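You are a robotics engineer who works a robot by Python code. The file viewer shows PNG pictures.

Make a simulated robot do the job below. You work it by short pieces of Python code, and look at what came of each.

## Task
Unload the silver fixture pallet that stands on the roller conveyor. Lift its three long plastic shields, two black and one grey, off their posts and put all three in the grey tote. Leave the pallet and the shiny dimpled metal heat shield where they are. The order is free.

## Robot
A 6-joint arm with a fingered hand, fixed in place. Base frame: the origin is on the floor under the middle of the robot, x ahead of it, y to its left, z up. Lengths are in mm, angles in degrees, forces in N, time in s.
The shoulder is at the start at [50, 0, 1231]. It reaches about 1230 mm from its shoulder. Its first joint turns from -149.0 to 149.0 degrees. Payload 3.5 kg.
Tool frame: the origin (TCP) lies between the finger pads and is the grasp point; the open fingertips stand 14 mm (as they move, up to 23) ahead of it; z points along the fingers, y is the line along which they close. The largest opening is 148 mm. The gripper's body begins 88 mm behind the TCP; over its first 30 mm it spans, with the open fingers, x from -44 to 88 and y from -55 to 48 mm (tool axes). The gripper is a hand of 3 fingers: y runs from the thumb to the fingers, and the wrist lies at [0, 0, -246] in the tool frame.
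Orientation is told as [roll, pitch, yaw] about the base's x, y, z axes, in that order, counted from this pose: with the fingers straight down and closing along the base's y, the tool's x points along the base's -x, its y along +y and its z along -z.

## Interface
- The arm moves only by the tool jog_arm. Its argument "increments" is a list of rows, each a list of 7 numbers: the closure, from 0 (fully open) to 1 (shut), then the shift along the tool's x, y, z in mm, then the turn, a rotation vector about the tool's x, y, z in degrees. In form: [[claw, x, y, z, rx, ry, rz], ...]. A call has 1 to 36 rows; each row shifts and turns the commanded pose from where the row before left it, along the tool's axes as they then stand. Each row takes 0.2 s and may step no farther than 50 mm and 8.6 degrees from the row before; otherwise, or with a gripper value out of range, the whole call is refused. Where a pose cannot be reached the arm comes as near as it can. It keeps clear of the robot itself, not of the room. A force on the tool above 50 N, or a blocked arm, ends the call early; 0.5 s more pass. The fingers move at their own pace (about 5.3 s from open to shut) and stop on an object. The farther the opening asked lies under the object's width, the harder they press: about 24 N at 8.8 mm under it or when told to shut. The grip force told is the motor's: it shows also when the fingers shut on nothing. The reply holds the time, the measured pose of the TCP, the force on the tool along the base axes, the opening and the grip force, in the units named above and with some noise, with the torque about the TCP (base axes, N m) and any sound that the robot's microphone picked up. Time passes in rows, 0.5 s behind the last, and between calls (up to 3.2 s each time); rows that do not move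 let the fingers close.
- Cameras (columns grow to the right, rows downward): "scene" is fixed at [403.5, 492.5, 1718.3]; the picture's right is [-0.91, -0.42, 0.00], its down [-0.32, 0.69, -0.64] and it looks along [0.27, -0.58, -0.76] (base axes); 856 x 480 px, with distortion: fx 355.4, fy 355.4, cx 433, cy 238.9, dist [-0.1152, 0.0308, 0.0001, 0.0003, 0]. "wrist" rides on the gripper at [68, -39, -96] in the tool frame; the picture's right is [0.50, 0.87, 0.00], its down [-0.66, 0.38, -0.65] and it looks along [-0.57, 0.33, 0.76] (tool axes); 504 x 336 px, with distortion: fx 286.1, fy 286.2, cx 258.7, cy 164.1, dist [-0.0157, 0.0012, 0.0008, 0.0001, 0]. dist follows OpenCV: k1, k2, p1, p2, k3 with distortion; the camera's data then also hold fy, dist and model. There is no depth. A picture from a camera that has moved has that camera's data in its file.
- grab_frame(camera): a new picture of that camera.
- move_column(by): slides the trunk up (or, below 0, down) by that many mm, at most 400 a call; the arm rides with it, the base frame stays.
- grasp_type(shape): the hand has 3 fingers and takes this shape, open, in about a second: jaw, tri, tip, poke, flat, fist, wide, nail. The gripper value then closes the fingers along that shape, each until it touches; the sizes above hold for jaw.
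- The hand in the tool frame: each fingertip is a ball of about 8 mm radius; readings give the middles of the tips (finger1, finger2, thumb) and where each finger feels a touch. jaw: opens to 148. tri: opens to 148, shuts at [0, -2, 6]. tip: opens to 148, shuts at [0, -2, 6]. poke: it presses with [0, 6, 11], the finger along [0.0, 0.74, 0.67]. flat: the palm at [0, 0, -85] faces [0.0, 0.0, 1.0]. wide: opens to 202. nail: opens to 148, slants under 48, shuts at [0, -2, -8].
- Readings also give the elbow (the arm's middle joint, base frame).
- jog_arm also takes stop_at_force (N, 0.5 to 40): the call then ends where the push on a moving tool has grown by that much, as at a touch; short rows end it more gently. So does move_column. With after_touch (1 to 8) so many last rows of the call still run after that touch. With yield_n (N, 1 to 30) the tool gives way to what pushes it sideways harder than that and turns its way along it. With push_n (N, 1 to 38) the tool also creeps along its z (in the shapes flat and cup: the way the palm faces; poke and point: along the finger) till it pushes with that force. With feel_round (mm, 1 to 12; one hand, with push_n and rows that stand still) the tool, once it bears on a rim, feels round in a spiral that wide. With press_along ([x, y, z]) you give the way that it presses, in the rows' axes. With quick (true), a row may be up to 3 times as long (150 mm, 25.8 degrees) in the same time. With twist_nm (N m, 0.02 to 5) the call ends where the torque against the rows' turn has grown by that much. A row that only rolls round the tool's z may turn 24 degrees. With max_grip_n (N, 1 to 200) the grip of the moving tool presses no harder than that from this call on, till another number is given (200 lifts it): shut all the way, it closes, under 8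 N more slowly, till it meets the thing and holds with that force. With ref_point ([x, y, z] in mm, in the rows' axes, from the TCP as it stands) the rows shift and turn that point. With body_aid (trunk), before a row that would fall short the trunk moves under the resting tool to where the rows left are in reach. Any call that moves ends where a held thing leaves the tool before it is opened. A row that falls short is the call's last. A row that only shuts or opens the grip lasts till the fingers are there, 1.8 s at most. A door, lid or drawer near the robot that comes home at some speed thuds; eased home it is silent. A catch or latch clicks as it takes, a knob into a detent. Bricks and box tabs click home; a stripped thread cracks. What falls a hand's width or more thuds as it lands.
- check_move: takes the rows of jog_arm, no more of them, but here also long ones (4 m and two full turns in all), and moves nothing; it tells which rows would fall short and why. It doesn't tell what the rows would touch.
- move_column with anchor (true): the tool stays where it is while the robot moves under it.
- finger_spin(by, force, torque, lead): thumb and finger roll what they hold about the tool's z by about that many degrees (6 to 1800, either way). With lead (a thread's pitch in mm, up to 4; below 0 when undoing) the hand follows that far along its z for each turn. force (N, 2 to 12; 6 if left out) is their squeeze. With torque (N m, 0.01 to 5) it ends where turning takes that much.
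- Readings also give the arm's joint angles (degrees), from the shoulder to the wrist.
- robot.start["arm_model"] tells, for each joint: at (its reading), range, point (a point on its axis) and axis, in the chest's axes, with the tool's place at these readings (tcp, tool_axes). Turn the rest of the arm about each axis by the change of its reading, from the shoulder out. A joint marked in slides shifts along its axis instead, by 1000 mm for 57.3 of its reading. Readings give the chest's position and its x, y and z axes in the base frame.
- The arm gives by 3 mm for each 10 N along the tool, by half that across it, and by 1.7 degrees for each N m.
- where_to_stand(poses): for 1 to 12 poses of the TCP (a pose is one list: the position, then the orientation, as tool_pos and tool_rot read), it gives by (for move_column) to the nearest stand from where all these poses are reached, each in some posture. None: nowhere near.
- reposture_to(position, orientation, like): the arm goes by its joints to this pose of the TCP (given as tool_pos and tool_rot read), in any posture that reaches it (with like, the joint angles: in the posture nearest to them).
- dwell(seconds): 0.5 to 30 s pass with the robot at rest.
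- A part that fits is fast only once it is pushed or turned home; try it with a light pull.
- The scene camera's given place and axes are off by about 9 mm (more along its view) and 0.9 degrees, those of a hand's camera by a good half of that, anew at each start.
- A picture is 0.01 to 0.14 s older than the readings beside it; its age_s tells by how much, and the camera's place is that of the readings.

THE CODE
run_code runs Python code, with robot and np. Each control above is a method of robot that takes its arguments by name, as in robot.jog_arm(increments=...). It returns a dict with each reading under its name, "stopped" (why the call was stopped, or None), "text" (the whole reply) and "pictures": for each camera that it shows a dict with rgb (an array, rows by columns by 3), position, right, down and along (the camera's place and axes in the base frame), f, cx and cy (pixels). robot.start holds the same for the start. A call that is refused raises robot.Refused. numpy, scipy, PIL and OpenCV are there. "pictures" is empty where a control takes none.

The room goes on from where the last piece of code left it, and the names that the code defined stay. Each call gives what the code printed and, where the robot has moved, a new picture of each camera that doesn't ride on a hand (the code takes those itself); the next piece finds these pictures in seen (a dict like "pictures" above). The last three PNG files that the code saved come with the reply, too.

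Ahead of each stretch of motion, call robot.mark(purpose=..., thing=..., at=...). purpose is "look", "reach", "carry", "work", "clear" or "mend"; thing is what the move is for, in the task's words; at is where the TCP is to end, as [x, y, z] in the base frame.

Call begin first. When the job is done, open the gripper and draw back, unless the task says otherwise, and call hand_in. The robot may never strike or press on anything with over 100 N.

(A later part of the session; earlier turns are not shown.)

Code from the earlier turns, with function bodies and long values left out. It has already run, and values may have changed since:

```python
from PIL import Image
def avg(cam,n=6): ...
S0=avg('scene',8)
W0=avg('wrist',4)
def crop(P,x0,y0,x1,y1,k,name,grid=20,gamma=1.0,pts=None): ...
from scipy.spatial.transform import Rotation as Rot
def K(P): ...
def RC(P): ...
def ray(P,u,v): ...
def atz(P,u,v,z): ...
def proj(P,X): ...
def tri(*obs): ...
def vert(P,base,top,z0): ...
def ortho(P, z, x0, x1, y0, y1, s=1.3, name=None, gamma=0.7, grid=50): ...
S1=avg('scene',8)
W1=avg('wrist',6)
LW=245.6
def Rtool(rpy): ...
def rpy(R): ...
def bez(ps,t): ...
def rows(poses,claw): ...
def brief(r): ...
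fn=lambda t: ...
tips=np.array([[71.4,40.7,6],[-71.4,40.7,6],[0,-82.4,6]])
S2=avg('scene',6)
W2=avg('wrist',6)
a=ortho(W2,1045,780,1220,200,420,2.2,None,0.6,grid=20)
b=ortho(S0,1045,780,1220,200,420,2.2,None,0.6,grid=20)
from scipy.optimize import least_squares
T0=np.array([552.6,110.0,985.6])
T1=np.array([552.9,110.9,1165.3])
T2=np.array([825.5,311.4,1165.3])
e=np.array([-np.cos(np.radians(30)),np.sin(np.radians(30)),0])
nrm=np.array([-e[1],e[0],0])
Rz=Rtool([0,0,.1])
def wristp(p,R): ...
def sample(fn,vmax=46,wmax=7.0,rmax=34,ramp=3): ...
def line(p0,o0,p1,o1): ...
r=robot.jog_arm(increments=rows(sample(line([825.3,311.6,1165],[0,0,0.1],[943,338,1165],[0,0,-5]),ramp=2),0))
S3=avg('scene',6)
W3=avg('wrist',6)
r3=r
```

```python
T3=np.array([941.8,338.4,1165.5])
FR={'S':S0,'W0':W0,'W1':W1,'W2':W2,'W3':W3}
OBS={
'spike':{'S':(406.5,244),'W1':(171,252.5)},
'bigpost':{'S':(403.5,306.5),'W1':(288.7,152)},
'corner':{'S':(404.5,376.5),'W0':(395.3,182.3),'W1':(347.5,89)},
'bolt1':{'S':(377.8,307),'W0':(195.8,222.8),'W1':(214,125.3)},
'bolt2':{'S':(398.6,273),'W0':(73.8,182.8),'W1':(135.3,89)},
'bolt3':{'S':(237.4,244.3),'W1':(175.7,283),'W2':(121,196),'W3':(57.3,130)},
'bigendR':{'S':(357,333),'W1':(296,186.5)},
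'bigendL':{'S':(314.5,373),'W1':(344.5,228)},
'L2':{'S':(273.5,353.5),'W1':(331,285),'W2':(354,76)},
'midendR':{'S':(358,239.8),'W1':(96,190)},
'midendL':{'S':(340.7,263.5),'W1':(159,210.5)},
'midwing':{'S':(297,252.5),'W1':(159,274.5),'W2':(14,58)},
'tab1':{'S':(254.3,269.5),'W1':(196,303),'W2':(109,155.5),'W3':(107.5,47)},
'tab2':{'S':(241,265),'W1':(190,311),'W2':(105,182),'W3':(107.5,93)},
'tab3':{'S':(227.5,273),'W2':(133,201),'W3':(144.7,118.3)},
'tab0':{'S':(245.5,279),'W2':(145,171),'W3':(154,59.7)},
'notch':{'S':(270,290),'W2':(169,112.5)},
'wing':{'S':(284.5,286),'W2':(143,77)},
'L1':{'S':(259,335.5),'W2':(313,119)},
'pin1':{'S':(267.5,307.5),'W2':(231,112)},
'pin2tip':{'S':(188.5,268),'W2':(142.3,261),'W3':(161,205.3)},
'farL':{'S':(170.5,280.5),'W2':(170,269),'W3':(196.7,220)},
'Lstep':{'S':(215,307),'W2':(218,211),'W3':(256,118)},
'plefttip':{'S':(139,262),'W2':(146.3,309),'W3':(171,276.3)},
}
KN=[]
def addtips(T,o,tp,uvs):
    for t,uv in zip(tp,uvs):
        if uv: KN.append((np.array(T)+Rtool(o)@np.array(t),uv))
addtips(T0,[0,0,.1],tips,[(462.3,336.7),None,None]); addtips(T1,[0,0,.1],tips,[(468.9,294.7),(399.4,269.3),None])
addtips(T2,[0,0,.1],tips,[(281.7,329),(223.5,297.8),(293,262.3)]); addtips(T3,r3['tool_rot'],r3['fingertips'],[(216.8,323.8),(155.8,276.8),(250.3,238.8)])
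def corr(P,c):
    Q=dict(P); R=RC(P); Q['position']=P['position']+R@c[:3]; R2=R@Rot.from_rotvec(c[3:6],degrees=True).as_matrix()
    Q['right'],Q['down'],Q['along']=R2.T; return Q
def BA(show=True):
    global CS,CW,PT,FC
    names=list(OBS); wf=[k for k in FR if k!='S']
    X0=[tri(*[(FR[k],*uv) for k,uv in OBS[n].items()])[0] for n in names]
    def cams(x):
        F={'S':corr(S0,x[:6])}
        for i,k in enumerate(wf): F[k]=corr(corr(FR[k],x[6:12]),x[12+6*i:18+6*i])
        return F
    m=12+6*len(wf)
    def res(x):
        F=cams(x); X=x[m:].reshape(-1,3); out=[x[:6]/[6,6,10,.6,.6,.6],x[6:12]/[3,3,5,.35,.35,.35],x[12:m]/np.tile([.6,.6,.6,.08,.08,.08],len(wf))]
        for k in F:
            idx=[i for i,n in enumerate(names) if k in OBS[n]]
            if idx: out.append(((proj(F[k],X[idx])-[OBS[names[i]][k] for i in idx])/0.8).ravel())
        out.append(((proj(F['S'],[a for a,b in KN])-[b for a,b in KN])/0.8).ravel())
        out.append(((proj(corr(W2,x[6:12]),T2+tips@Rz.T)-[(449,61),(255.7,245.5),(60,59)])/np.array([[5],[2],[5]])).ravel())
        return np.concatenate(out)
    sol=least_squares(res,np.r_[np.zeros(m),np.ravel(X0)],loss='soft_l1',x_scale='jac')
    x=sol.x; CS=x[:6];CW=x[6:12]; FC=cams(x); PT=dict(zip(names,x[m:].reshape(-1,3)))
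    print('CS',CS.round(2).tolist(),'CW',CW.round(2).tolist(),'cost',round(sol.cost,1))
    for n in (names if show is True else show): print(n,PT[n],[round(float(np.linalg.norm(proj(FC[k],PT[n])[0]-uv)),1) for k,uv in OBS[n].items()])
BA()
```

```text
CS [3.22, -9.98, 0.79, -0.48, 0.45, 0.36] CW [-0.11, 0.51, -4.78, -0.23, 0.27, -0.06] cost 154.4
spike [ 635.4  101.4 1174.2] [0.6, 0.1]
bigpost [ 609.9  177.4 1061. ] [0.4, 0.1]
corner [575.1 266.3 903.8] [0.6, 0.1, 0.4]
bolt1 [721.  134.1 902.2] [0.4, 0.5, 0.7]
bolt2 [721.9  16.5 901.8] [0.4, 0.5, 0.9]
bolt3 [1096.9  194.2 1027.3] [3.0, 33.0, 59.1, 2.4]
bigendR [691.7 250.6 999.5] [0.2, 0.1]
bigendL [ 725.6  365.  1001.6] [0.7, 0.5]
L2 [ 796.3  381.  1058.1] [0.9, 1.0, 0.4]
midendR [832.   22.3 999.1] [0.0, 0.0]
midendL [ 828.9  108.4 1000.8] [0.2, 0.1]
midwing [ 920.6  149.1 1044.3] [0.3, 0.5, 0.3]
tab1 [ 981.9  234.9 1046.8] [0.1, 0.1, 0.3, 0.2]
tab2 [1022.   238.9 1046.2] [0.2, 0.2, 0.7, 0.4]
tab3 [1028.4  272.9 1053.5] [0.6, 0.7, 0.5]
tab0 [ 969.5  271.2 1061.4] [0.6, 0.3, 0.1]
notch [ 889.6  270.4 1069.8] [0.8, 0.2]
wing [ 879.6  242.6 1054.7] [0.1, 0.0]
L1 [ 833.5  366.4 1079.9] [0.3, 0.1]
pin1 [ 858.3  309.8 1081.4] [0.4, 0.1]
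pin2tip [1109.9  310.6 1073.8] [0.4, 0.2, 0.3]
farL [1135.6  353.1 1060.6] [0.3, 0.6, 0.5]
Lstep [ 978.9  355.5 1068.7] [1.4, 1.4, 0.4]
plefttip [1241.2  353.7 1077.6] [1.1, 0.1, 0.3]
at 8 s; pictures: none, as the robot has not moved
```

```python
OBS['bolt3']={'S':(237.4,244.3),'W1':(175.7,283),'W3':(57.3,130)}
OBS['bolt4']={'W2':(121,196),'W3':(135.5,155.3)}
BA()
ims=[ortho(FC[k],1062,780,1220,200,420,2.2,None,0.6,grid=20) for k in ('W2','W3','S')]
Image.fromarray(np.hstack(ims)).save('a.png')
crop(W1,170,230,350,336,8,'b.png',grid=10,gamma=0.5)
```

```text
CS [2.87, -10.26, 0.65, -0.51, 0.48, 0.36] CW [-0.08, 0.63, -4.7, -0.19, 0.27, -0.07] cost 65.0
spike [ 635.4  101.4 1174.2] [0.6, 0.1]
bigpost [ 609.9  177.3 1061. ] [0.4, 0.1]
corner [575.  266.3 903.6] [0.6, 0.1, 0.4]
bolt1 [720.9 134.  902.1] [0.4, 0.5, 0.7]
bolt2 [721.7  16.5 901.9] [0.4, 0.6, 1.0]
bolt3 [1173.8  155.   949.2] [0.7, 36.7, 0.4]
bigendR [691.7 250.6 999.3] [0.3, 0.2]
bigendL [ 725.7  365.  1001.3] [0.7, 0.5]
L2 [ 796.3  381.2 1057.8] [1.0, 1.0, 0.4]
midendR [831.8  22.3 999.1] [0.0, 0.0]
midendL [ 828.8  108.4 1000.7] [0.2, 0.1]
midwing [ 920.9  149.2 1043.9] [0.3, 0.4, 0.3]
tab1 [ 982.   235.  1046.6] [0.1, 0.1, 0.1, 0.1]
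tab2 [1022.1  238.9 1046. ] [0.2, 0.3, 0.6, 0.4]
tab3 [1028.2  273.  1053.6] [0.6, 0.6, 0.4]
tab0 [ 969.4  271.3 1061.5] [0.6, 0.4, 0.1]
notch [ 889.4  270.6 1070.2] [0.7, 0.2]
wing [ 879.3  242.8 1055.1] [0.1, 0.0]
L1 [ 833.5  366.4 1080. ] [0.3, 0.1]
pin1 [ 858.2  309.9 1081.6] [0.4, 0.1]
pin2tip [1109.6  310.8 1073.9] [0.3, 0.2, 0.3]
farL [1135.2  353.2 1060.7] [0.3, 0.5, 0.5]
Lstep [ 978.9  355.6 1068.6] [1.3, 1.3, 0.4]
plefttip [1240.7  353.8 1077.6] [1.0, 0.0, 0.4]
bolt4 [1216.8  250.2  906.5] [0.0, 0.0]
at 8 s; pictures: a.png, b.png
```

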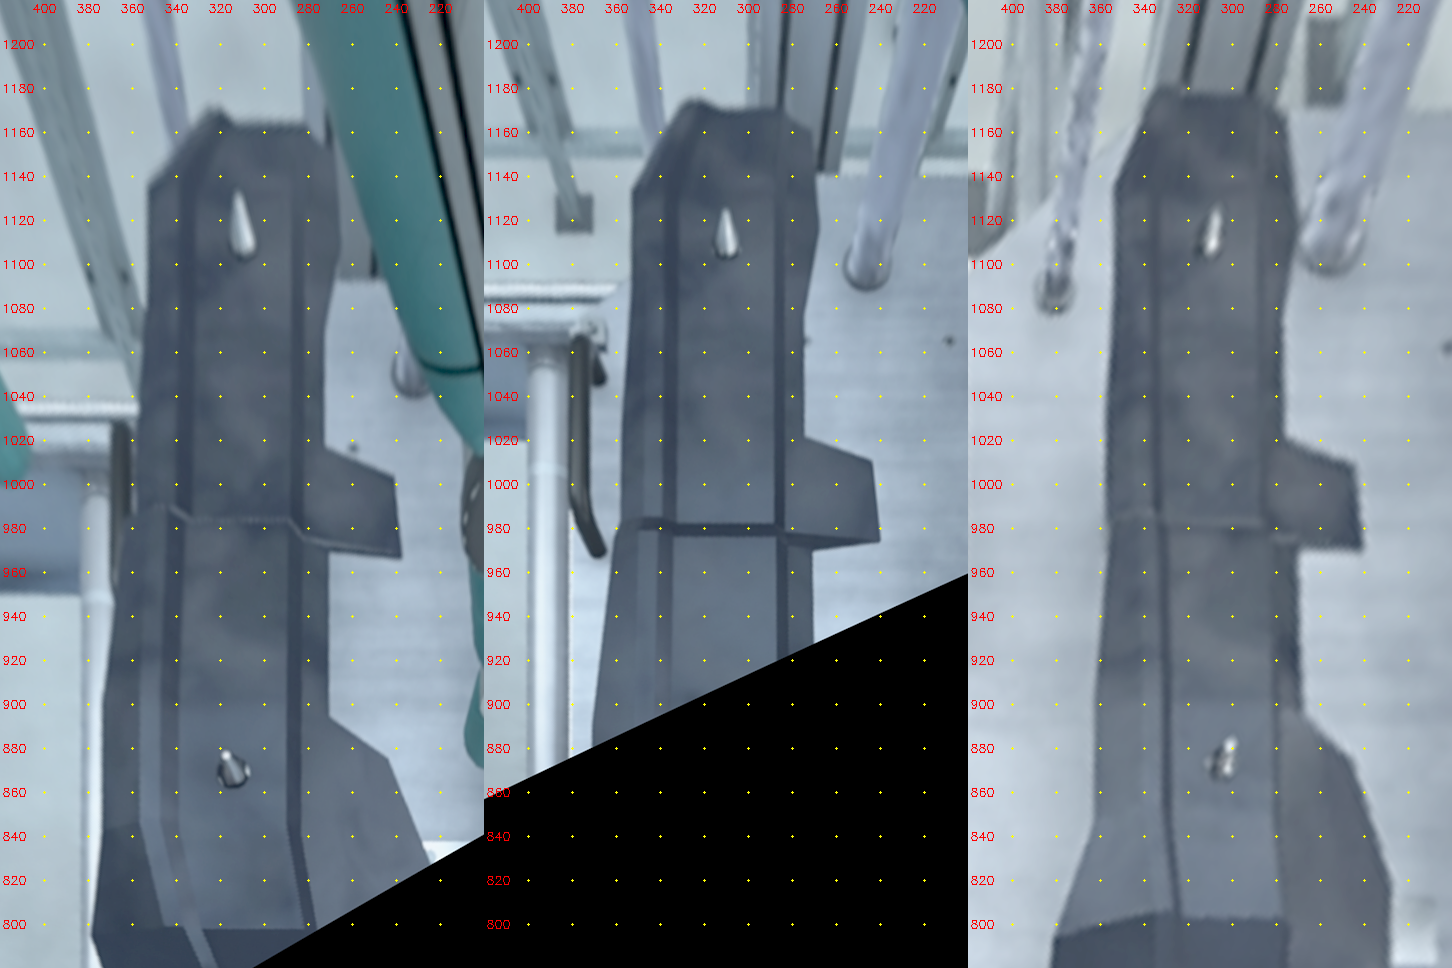

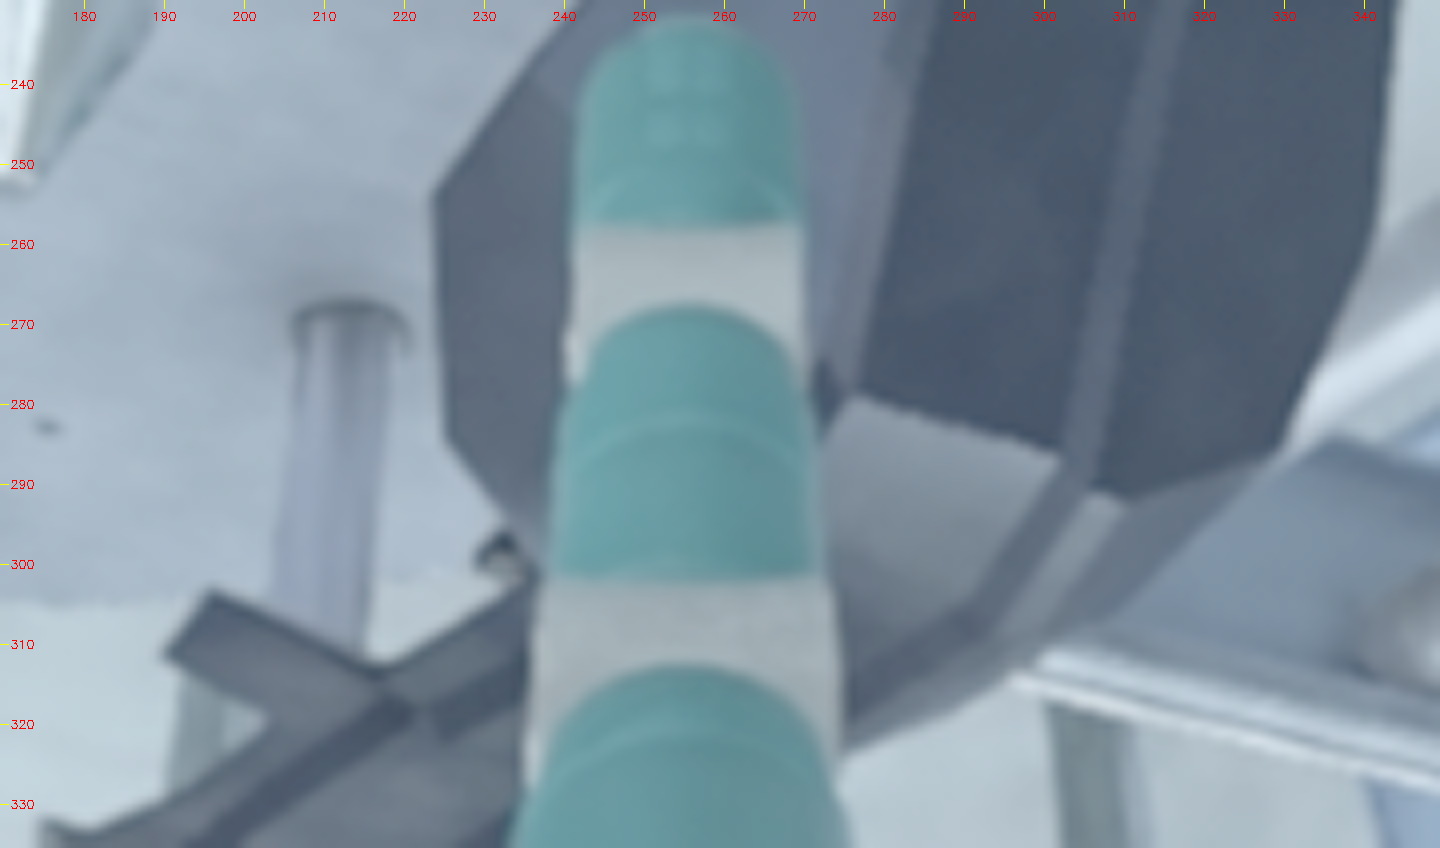

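```python
del OBS['bolt3']['W1']
robot.mark(purpose='reach',thing='wide black plastic shield',at=[939,334,1060])
r=robot.move_column(by=-105.5); brief(r)
R=Rtool([0,0,-5.1]); d=R.T@np.array([-3,-4.5,0])/2
r=robot.jog_arm(increments=[[1,*map(float,d),0,0,0]]*2+[[1,0,0,0,0,0,0]]*12,max_grip_n=18); brief(r)
W4=avg('wrist',3); S4=avg('scene',3)
crop(W4,0,0,504,336,2.5,'w.png',gamma=0.6)
crop(S4,150,230,320,370,6,'b.png',grid=10,gamma=0.7)
```

```text
{'stopped': None, 'time_s': 9.4, 'tool_pos': [940.9, 339.0, 1060.5], 'tool_rot': [0.1, 0.0, -5.2], 'wrist_force': [-0.7, 0.2, 0.1], 'ft_torque': [0.0, 0.02, 0.01], 'opening': 202.3, 'gripper_force': 0.1, 'shape': 'wide', 'fingertips': [[94.8, 54.9, -12.3], [-96.7, 54.4, -11.4], [-0.2, -109.0, -13.6]], 'joint angles': [-20.8, 0.0, 14.7, 14.7, 0.0, -89.8, -64.1], 'trunk travel left (down, up)': [-820.0, 150.0], 'chest position': [-1.1, -0.1, 1305.1]}
{'stopped': None, 'time_s': 12.7, 'tool_pos': [938.7, 334.0, 1060.3], 'tool_rot': [0.1, 0.0, -5.1], 'wrist_force': [1.1, 0.6, -0.1], 'mean force': [0.01, 0.18, 0.08], 'ft_torque': [0.01, 0.05, 0.12], 'opening': 120.2, 'gripper_force': 0.1, 'shape': 'wide', 'fingertips': [[57.5, 32.7, 6.1], [-57.3, 34.3, 6.0], [-0.1, -70.4, 5.9]], 'touch': [None, [-60.2, 29.8, -2.8], [1.0, -65.3, -7.9]], 'joint angles': [-20.6, 0.0, 14.6, 14.6, 0.0, -89.8, -64.4], "joints allow a turn about the tool's z of": [230.0, -100.0], 'trunk travel left (down, up)': [-820.0, 150.0], 'chest position': [-0.8, 0.1, 1305.2]}
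at 13 s; pictures: scene, w.png, b.png
```

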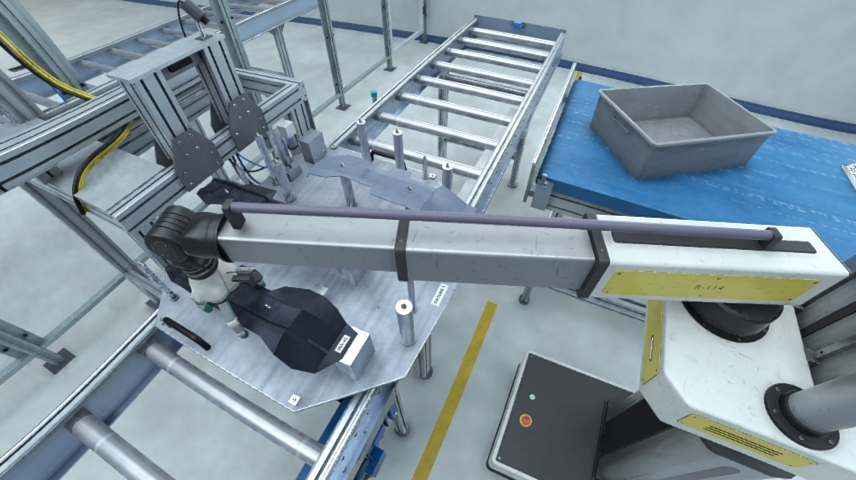

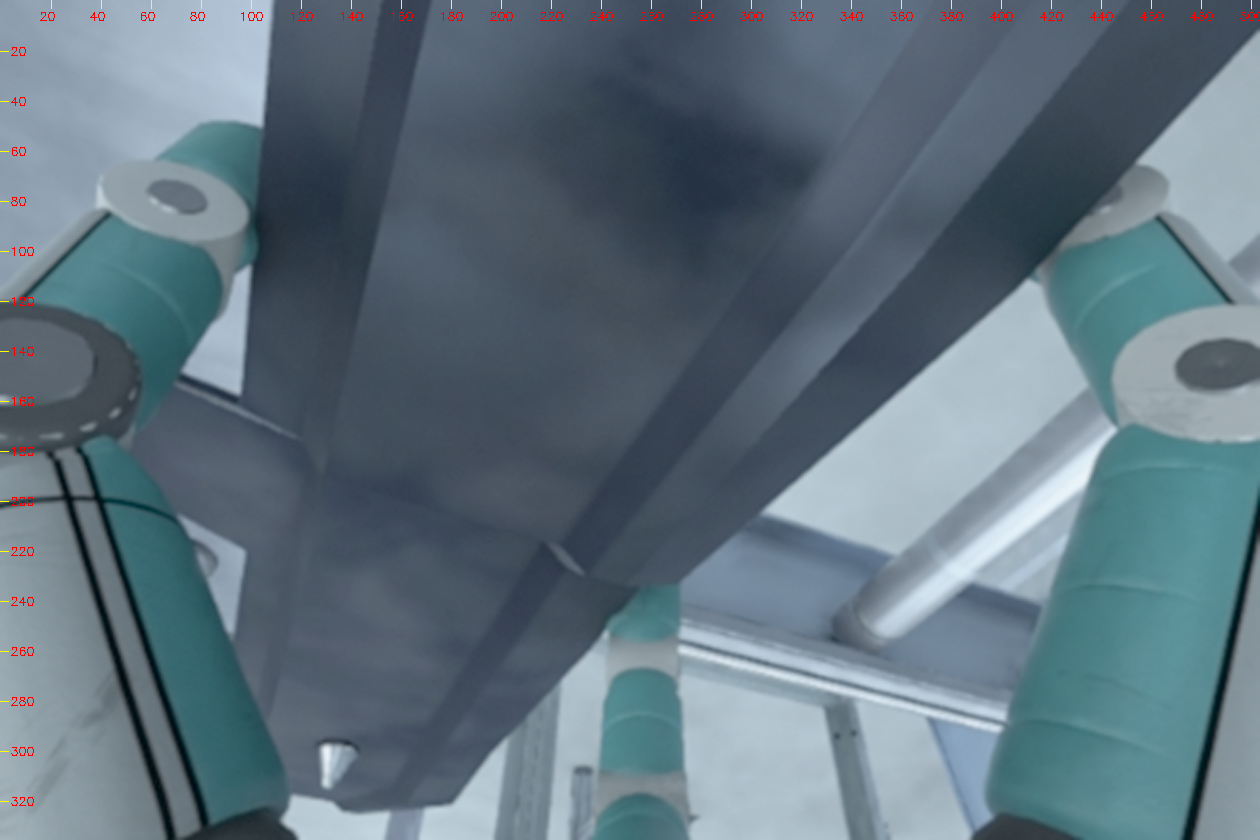

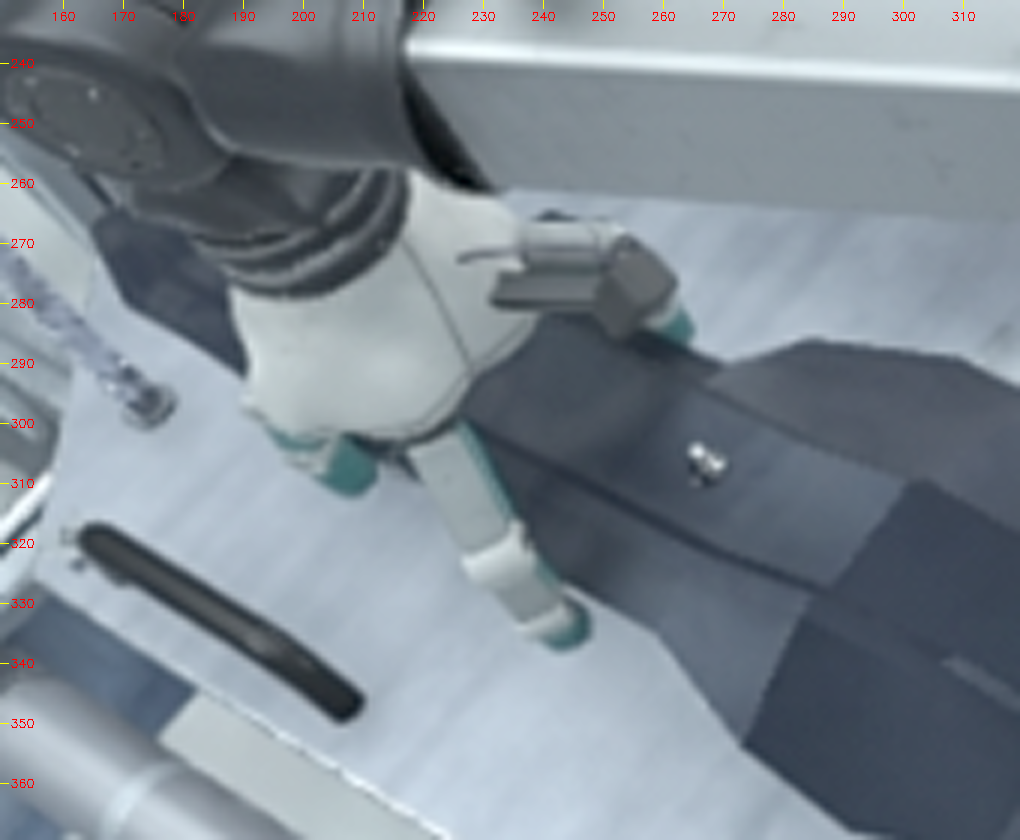

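```python
r=robot.jog_arm(increments=[[1,0,0,0,0,0,0]]*3); brief(r)
W4=avg('wrist',3)
crop(W4,0,0,504,336,2.5,'w.png',gamma=0.6)
```

```text
{'stopped': None, 'time_s': 13.8, 'tool_pos': [938.2, 335.1, 1059.4], 'tool_rot': [0.0, -0.1, -5.0], 'wrist_force': [1.7, 2.2, -0.5], 'mean force': [0.89, 1.78, 0.16], 'ft_torque': [-0.05, 0.05, 0.18], 'opening': 110.6, 'gripper_force': 0.1, 'shape': 'wide', 'fingertips': [[52.0, 30.4, 6.3], [-51.3, 31.8, 5.1], [-0.8, -74.2, 6.5]], 'touch': [[57.5, 26.1, -19.1], [-53.9, 26.6, -2.9], [0.4, -66.4, -9.6]], 'joint angles': [-20.6, 0.0, 14.6, 14.6, 0.0, -89.9, -64.5], "joints allow a turn about the tool's z of": [230.0, -100.0], 'trunk travel left (down, up)': [-820.0, 150.0], 'chest position': [-0.8, 0.4, 1305.2]}
at 14 s; pictures: scene, w.png
```

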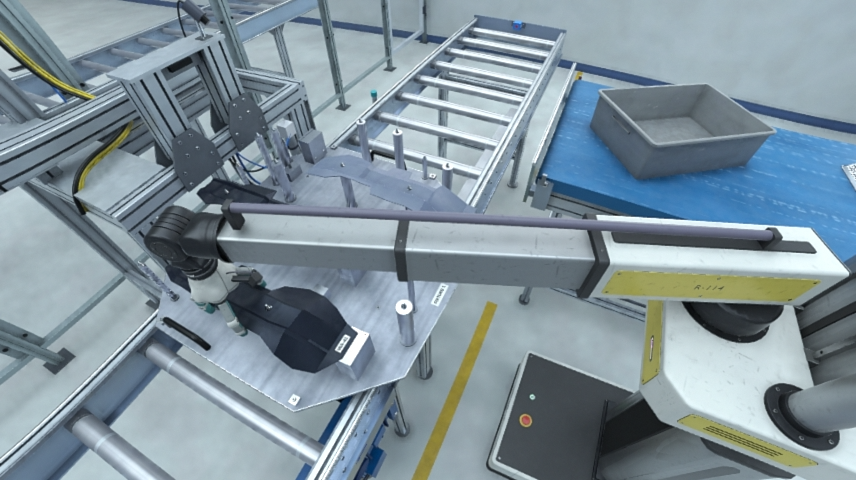

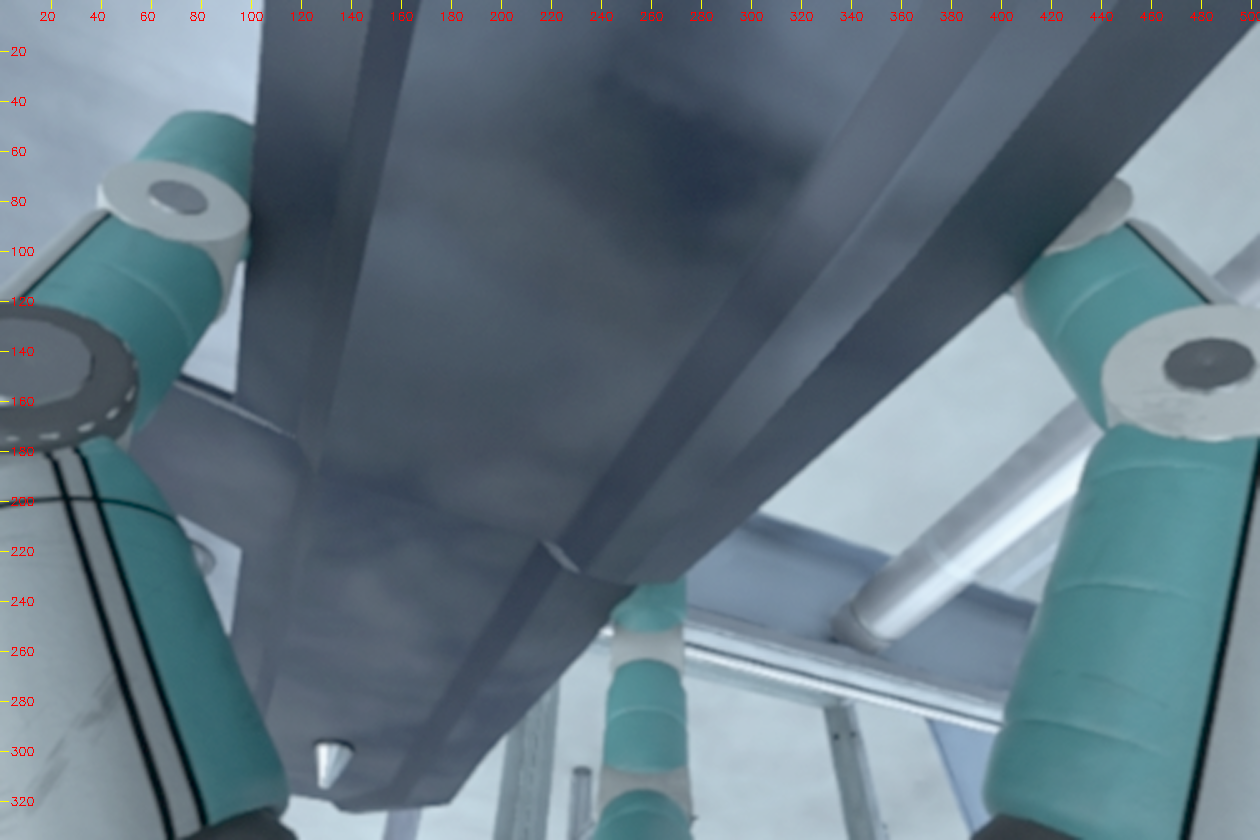

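```python
r=robot.jog_arm(increments=[[1,0,0,0,0,0,0]]*4); brief(r)
W4=avg('wrist',3)
crop(W4,0,0,504,336,2.5,'w.png',gamma=0.6)
```

```text
{'stopped': None, 'time_s': 15.1, 'tool_pos': [939.6, 333.7, 1060.3], 'tool_rot': [0.0, 0.0, -5.0], 'wrist_force': [0.2, 0.8, 1.2], 'mean force': [1.38, 1.94, 0.33], 'ft_torque': [-0.05, 0.08, 0.13], 'opening': 89.8, 'gripper_force': 17.9, 'shape': 'wide', 'fingertips': [[31.9, 27.2, 4.4], [-31.1, 28.6, 5.0], [0.3, -68.5, 4.5]], 'touch': [[47.8, 27.1, -19.7], [-39.9, 26.8, -5.7], [0.4, -64.8, -7.4]], 'joint angles': [-20.6, 0.0, 14.6, 14.6, 0.0, -90.0, -64.5], "joints allow a turn about the tool's z of": [230.0, -100.0], 'trunk travel left (down, up)': [-820.0, 150.0], 'chest position': [-0.7, 0.4, 1305.1]}
at 15 s; pictures: scene, w.png
```

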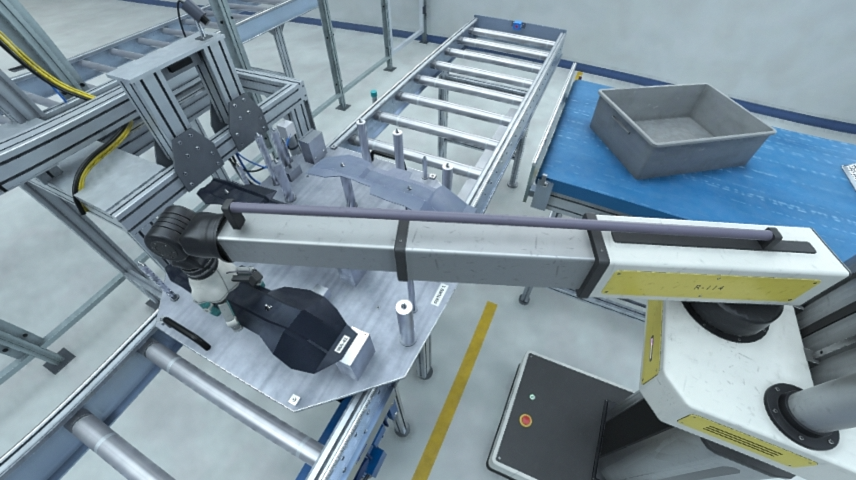

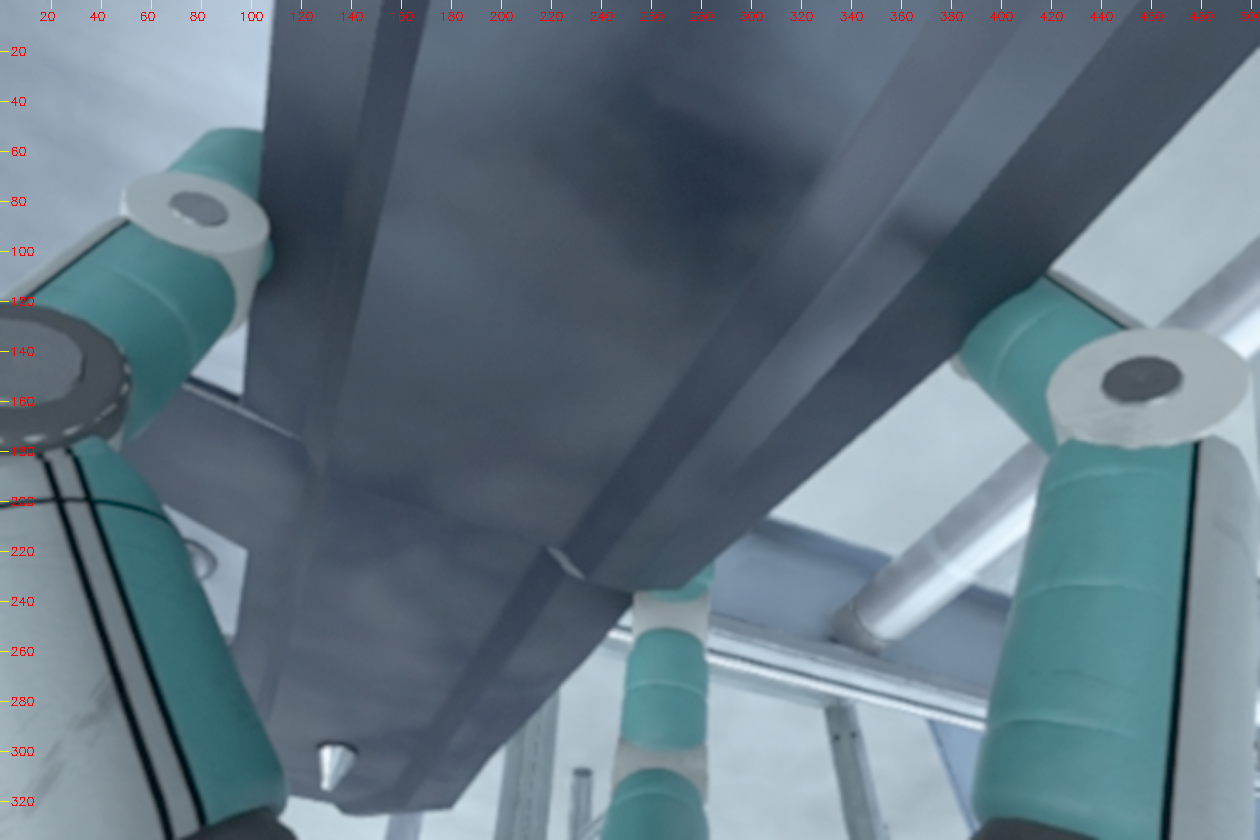

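```python
G1=dict(p=np.array([939.,334.2,1060.2]),R=Rtool([0,0,-5.05]))
robot.mark(purpose='carry',thing='wide black plastic shield',at=[939,334,1205])
r=robot.move_column(by=25,stop_at_force=15); brief(r)
if not r['stopped'] and r['gripper_force']>10:
    r=robot.move_column(by=120); brief(r)
W5=avg('wrist',3); S5=avg('scene',5); r5=r
crop(W5,0,0,504,336,2.5,'w.png',gamma=0.6)
crop(S5,80,140,380,380,4,'b.png',grid=20,gamma=0.7)
```

```text
{'stopped': None, 'time_s': 17.3, 'tool_pos': [938.7, 335.6, 1085.4], 'tool_rot': [0.0, 0.1, -5.0], 'wrist_force': [0.2, -0.5, -1.8], 'ft_torque': [0.06, -0.07, 0.01], 'opening': 83.3, 'gripper_force': 17.6, 'shape': 'wide', 'fingertips': [[30.0, 26.6, 4.3], [-26.1, 27.0, 4.3], [0.3, -68.5, 4.5]], 'touch': [[45.8, 28.6, -19.2], [-39.4, 27.6, -8.8], [0.0, -63.9, -8.5]], 'joint angles': [-20.6, 0.0, 14.6, 14.6, 0.2, -90.0, -64.3], 'trunk travel left (down, up)': [-845.0, 125.0], 'chest position': [-0.2, -0.3, 1332.2]}
{'stopped': None, 'time_s': 19.2, 'tool_pos': [939.7, 334.7, 1204.3], 'tool_rot': [0.0, 0.1, -5.0], 'wrist_force': [-0.8, -0.3, -2.1], 'ft_torque': [0.08, -0.02, -0.01], 'opening': 82.9, 'gripper_force': 17.7, 'shape': 'wide', 'fingertips': [[30.0, 26.6, 4.3], [-26.1, 27.0, 4.3], [0.1, -70.3, 5.2]], 'touch': [[45.3, 27.1, -19.8], [-39.0, 27.0, -9.1], [0.3, -63.7, -8.3]], 'joint angles': [-20.6, 0.0, 14.6, 14.6, 0.2, -90.0, -64.3], 'trunk travel left (down, up)': [-965.0, 5.0], 'chest position': [1.2, 0.8, 1451.1]}
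at 19 s; pictures: scene, w.png, b.png
```

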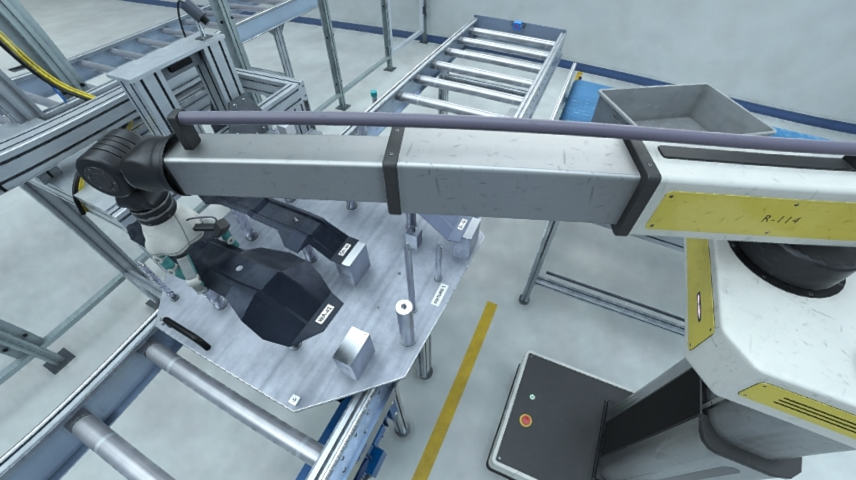

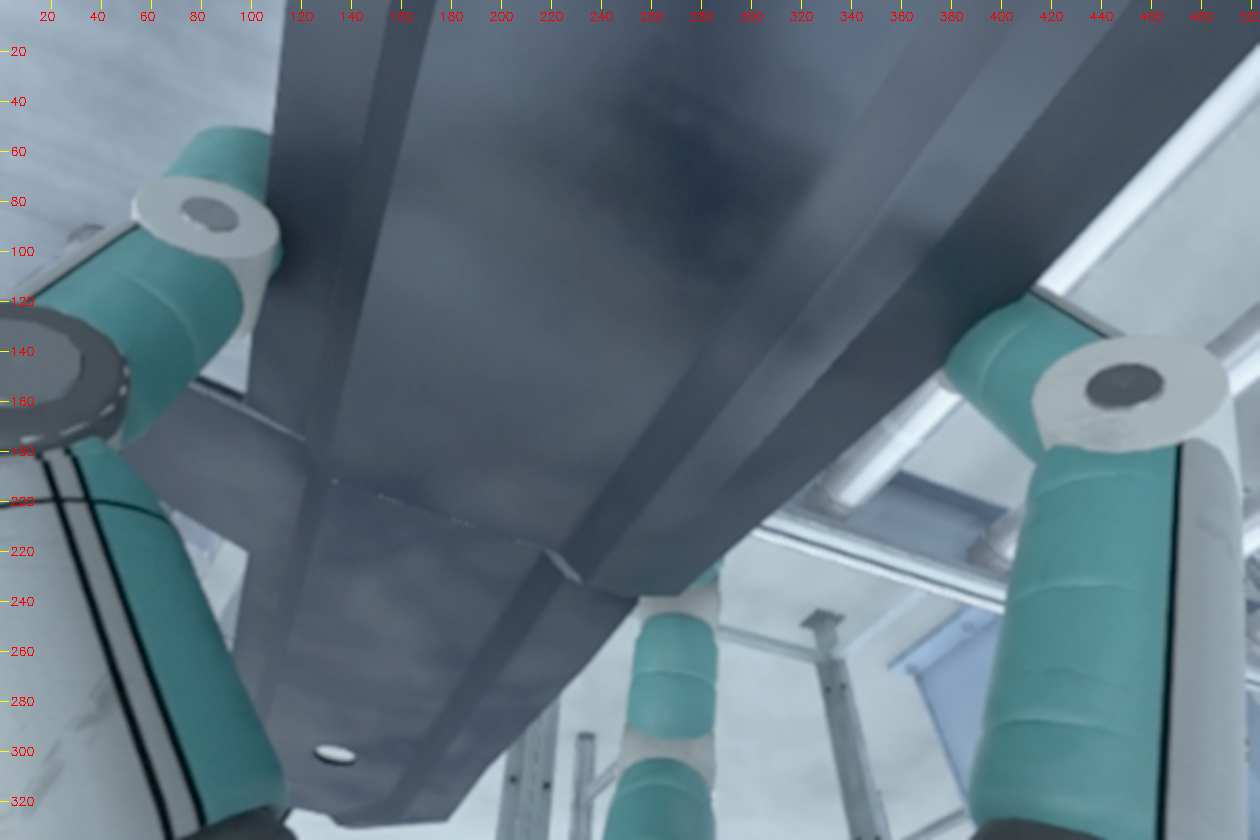

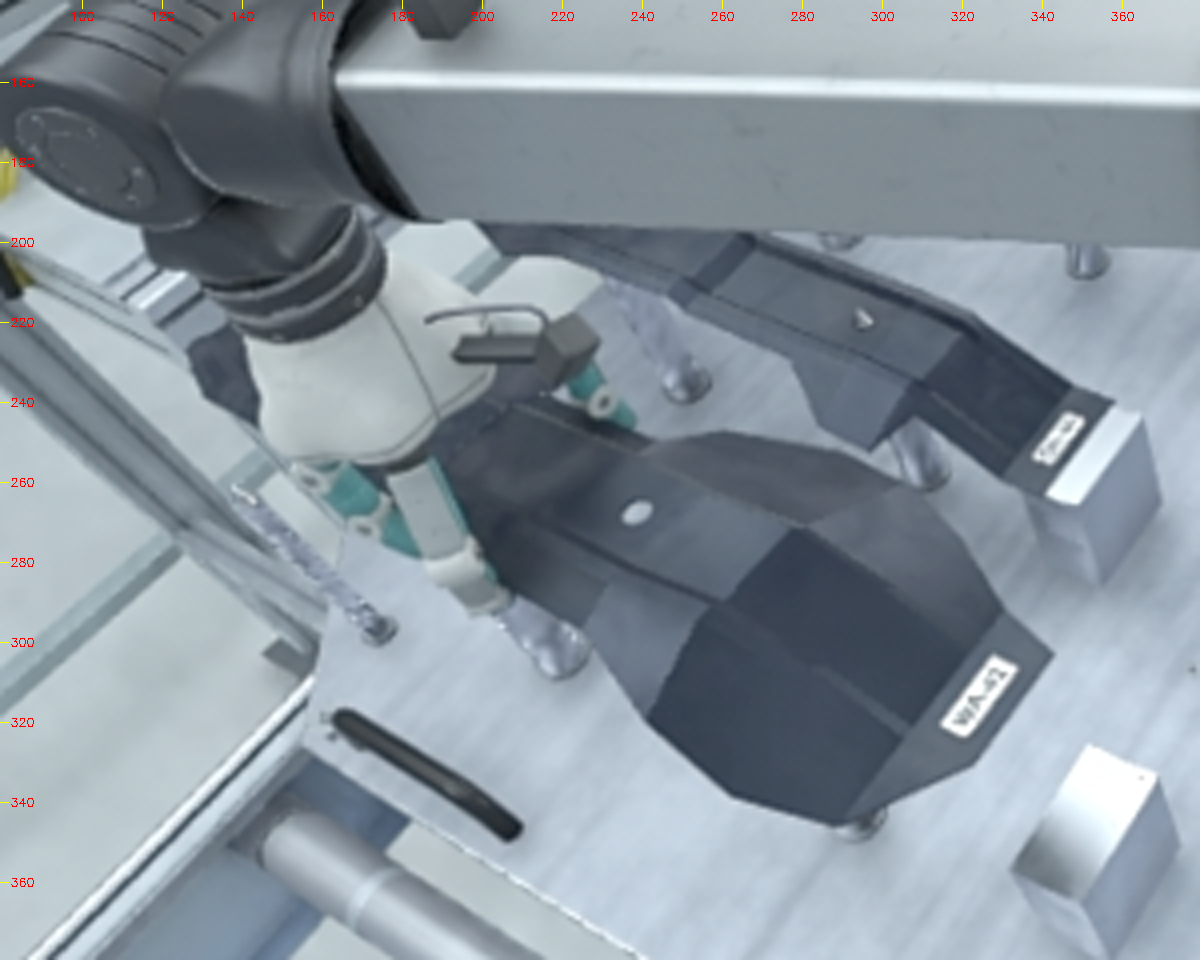

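```python
SC=FC['S']; ZP=903
for n,p,wpx in [('big',(403.5,306.5),17),('t1',(360.5,121),9),('t2',(397,131.5),9.7),('t3',(447,166),11)]:
    print(n)
    for z in (1040,1060,1080,1100,1120,1140,1160):
        X=atz(SC,*p,z); print('  ',X,'base px',proj(SC,[X[0],X[1],ZP])[0],'dia',round(np.linalg.norm(atz(SC,p[0]-wpx/2,p[1],z)-atz(SC,p[0]+wpx/2,p[1],z)),1))
print('leg foot',atz(SC,524,299,8),vert(SC,(524,299),(555,215),8))
for z in (850,875,900,925):
    print(z,'edge',atz(SC,560,180.5,z)[:2],atz(SC,699,224,z)[:2],'far',atz(SC,577,79.5,z)[:2],atz(SC,855,143,z)[:2])
TOP=[(598.3,89.3),(655.5,146),(776.5,130.5),(706,83.2)]; BOT=[(589.6,126),(637,179.5),(745.5,165.5),(690,116.5)]
def totepts(q,zb):
    cx,cy,a,L,Wd,H,l,w=q; A=np.array([np.cos(np.radians(a)),np.sin(np.radians(a)),0]); N=np.array([-A[1],A[0],0]); c=np.array([cx,cy,zb])
    sg=[(1,-1),(1,1),(-1,1),(-1,-1)]
    return np.array([c+A*L/2*i+N*Wd/2*j+[0,0,H] for i,j in sg]+[c+A*l/2*i+N*w/2*j for i,j in sg])
for zb in (850,875,900,925):
    so=least_squares(lambda q:(proj(SC,totepts(q,zb))-np.array(TOP+BOT)).ravel(),[30,-1000,38,560,400,160,520,350]); print(zb,so.x,np.abs(so.fun).max().round(1))
print('held near end',atz(SC,342.5,303,1140),atz(SC,291,345,1142))
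crop(S5,395,195,500,310,8,'b.png',grid=10,gamma=1.0)
```

```text
big
   [ 617.2  167.3 1040. ] base px [407.  333.4] dia 36.9
   [ 610.9  176.6 1060. ] base px [407.6 337.5] dia 35.8
   [ 604.7  185.8 1080. ] base px [408.1 341.7] dia 34.8
   [ 598.5  195.1 1100. ] base px [408.7 346. ] dia 33.7
   [ 592.3  204.3 1120. ] base px [409.3 350.3] dia 32.6
   [ 586.1  213.6 1140. ] base px [409.9 354.7] dia 31.5
   [ 579.9  222.8 1160. ] base px [410.5 359.1] dia 30.4
t1
   [1094.7 -417.5 1040. ] base px [365.7 152.5] dia 32.2
   [1074.5 -391.2 1060. ] base px [366.6 157.8] dia 31.2
   [1054.3 -364.8 1080. ] base px [367.5 163.2] dia 30.3
   [1034.2 -338.5 1100. ] base px [368.4 168.8] dia 29.4
   [1014.  -312.2 1120. ] base px [369.4 174.5] dia 28.4
   [ 993.8 -285.8 1140. ] base px [370.4 180.5] dia 27.5
   [ 973.7 -259.5 1160. ] base px [371.4 186.7] dia 26.5
t2
   [ 944.6 -411.4 1040. ] base px [399.7 163.5] dia 32.9
   [ 928.9 -385.2 1060. ] base px [400.1 168.8] dia 32.0
   [ 913.1 -359.1 1080. ] base px [400.6 174.3] dia 31.0
   [ 897.3 -332.9 1100. ] base px [401.  179.9] dia 30.1
   [ 881.5 -306.8 1120. ] base px [401.5 185.7] dia 29.1
   [ 865.7 -280.6 1140. ] base px [402.  191.8] dia 28.1
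   [ 849.9 -254.4 1160. ] base px [402.6 198. ] dia 27.2
t3
   [ 718.3 -311.2 1040. ] base px [445.7 198.6] dia 33.4
   [ 709.2 -288.  1060. ] base px [445.5 203.9] dia 32.4
   [ 700.  -264.7 1080. ] base px [445.2 209.4] dia 31.4
   [ 690.8 -241.5 1100. ] base px [445. 215.] dia 30.4
   [ 681.7 -218.3 1120. ] base px [444.8 220.8] dia 29.5
   [ 672.5 -195.  1140. ] base px [444.5 226.8] dia 28.5
   [ 663.3 -171.8 1160. ] base px [444.3 232.9] dia 27.5
leg foot [ 350.7 -627.3    8. ] (array([ 350.7, -627.3,    8. ]), array([ 358.4, -627.6,  681. ]))
850 edge [ 385.4 -636.5] [-124.4 -630.4] far [  457.6 -1527.9] [ -889.2 -1563. ]
875 edge [ 385.9 -604.5] [-109.3 -598.5] far [  456.  -1470.4] [ -852.2 -1504.5]
900 edge [ 386.5 -572.4] [ -94.2 -566.7] far [  454.5 -1412.9] [ -815.3 -1446. ]
925 edge [ 387.  -540.4] [ -79.1 -534.8] far [  453.  -1355.4] [ -778.3 -1387.5]
850 [   -7.  -1098.7    36.7   583.8   400.4   170.    567.4   378.4] 1.3
875 [    4.8 -1053.4    36.7   567.1   389.    165.2   551.2   367.6] 1.3
900 [   16.6 -1008.2    36.7   550.4   377.5   160.3   534.9   356.8] 1.3
925 [  28.3 -962.9   36.7  533.7  366.1  155.5  518.7  346. ] 1.3
held near end [ 693.4  255.5 1140. ] [ 728.7  366.2 1142. ]
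at 19 s; pictures: b.png
```

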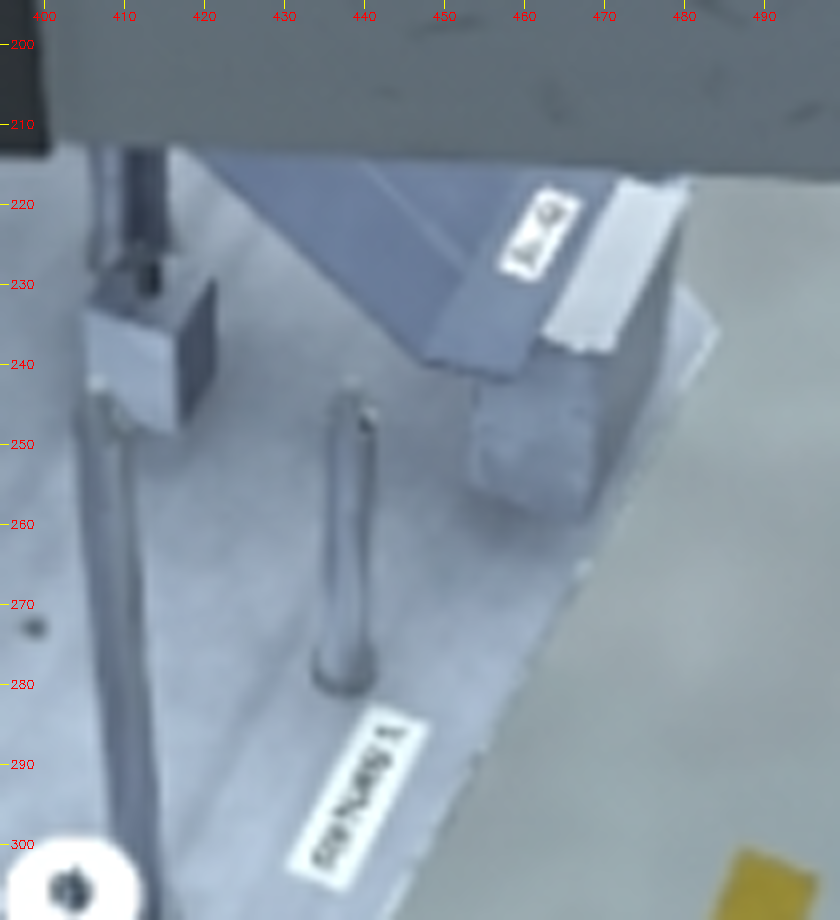

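```python
SH=np.array([50.,0])
def sm(t): t=np.clip(t,0,1); return t*t*(3-2*t)
def Rs(o): return Rot.from_euler('xyz',o,degrees=True).as_matrix()
def polar(w): d=np.array(w[:2])-SH; return np.linalg.norm(d),np.degrees(np.arctan2(d[1],d[0]))
def swing(w0,o0,w1,o1,Rg,zw,tilt_t=(0,0.3),r_t=(0,0.3),yaw_t=None,dip=0):
    (r0,a0),(r1,a1)=polar(w0),polar(w1); o0=np.array(o0,float);o1=np.array(o1,float)
    def fn(t):
        f=lambda ab: sm((t-ab[0])/(ab[1]-ab[0]))
        rr=r0+(r1-r0)*f(r_t)-dip*np.sin(np.pi*t); a=np.radians(a0+(a1-a0)*t); k=f(tilt_t)
        o=o0+(o1-o0)*np.array([k,k,t if yaw_t is None else f(yaw_t)]); R=Rs(o)@Rg
        return np.r_[SH+rr*np.array([np.cos(a),np.sin(a)]),zw]+R[:,2]*LW,R
    return fn
BIG=np.array([[692,250,999],[692,322,999],[726,365,1001],[770,383,1035],[796,381,1058],[833,366,1078],[979,356,1066],[1135,353,1060],[1189,330,1052],[1189,285,1049],[1022,239,1046],[982,235,1046],[879,243,1055],[820,226,1050],[770,226,1030],[726,243,1000]],float)
def held(G,pts,p,R): return p+(pts-G['p'])@G['R']@R.T
def place(G,pts,C,ang,nc,yc,o,da=0):
    A=np.array([np.cos(np.radians(ang)),np.sin(np.radians(ang))]); N=np.array([-A[1],A[0]])
    R=Rs(o)@G['R']; h=held(G,pts,np.zeros(3),R); aa=h[:,:2]@A
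    c=held(G,np.array([[G['p'][0],yc,G['p'][2]]]),np.zeros(3),R)[0]
    p=np.array(C)+A*(da-(aa.max()+aa.min())/2)+N*(nc-c[:2]@N)
    return p,p-R[:2,2]*LW,R
o1=[0,6,36.7-180]
p,w1,R=place(G1,BIG,[14,-1017],36.7,70,310,o1); print(p,w1,polar(w1))
fn=swing([939.2,334.8],[0,0,0],w1,o1,G1['R'],1204.7+LW)
ps=sample(fn,vmax=45,ramp=4); rw=rows(ps,1); print(len(rw))
print('spike gap',min(np.linalg.norm(held(G1,BIG,*q)[:,:2]-[635,101],axis=1).min() for q in ps),'max x',max(held(G1,BIG,*q)[:,0].max() for q in ps))
for q in ps[::4]: h=held(G1,BIG,*q); print(q[0],h[0],h[9])
print(robot.check_move(increments=rw[:36])['text'])
```

```text
[ -15.1 -981.6] [ -35.7 -996.9] (np.float64(1000.5712015457906), np.float64(-94.91154822817394))
48
spike gap 103.623752397305 max x 1241.9071408346986
[ 939.2  334.8 1204.7] [ 692.2  250.6 1143.5] [1189.2  285.6 1193.5]
[ 969.3  247.2 1204.7] [ 713.5  193.7 1145.3] [1211.4  168.1 1191.7]
[1009.6   75.6 1205. ] [ 746.3   83.6 1155.8] [1226.1  -57.2 1181.7]
[1019.3 -100.2 1205.7] [ 763.2  -30.9 1167.5] [1198.3 -278.6 1171.6]
[ 989.3 -273.7 1206. ] [ 755.1 -148.1 1171. ] [1123.4 -487.4 1168.8]
[ 925.5 -437.9 1206. ] [ 725.2 -263.3 1171. ] [1008.6 -676.1 1168.8]
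[ 833.4 -588.1 1206. ] [ 676.9 -373.3 1171. ] [ 861.3 -838.8 1168.8]
[ 715.9 -719.3 1206. ] [ 611.2 -475.1 1171. ] [ 687.3 -970.  1168.8]
[ 576.8 -827.5 1206. ] [ 529.  -566.1 1171. ] [  493.2 -1065.5  1168.8]
[ 420.6 -909.  1206. ] [ 432.1 -643.6 1171. ] [  286.2 -1122.6  1168.8]
[ 252.4 -961.4 1206. ] [ 322.5 -705.1 1171. ] [   73.9 -1139.7  1168.8]
[  77.5 -982.9 1206. ] [ 202.7 -748.5 1171. ] [ -136.1 -1117.2  1168.8]
[ -15.1 -981.6 1206. ] [ 136.7 -763.4 1171. ] [ -242.9 -1090.   1168.8]
would fall short: row 13, 16, 23, 27, 31, 33, 36 (row 13: joint 2, 3 at its end (1 is at the shoulder); short by 11.0 mm and 1.0 degrees; no clear posture reaches the last pose from here; with body_aid the robot looks for a place from which the rows are in reach)
fingertips at the last pose, as now bent (base frame): [[456.0, -894.0, 1205.0], [432.0, -944.0, 1199.0], [356.0, -879.0, 1202.0]]
at 19 s; pictures: scene
```

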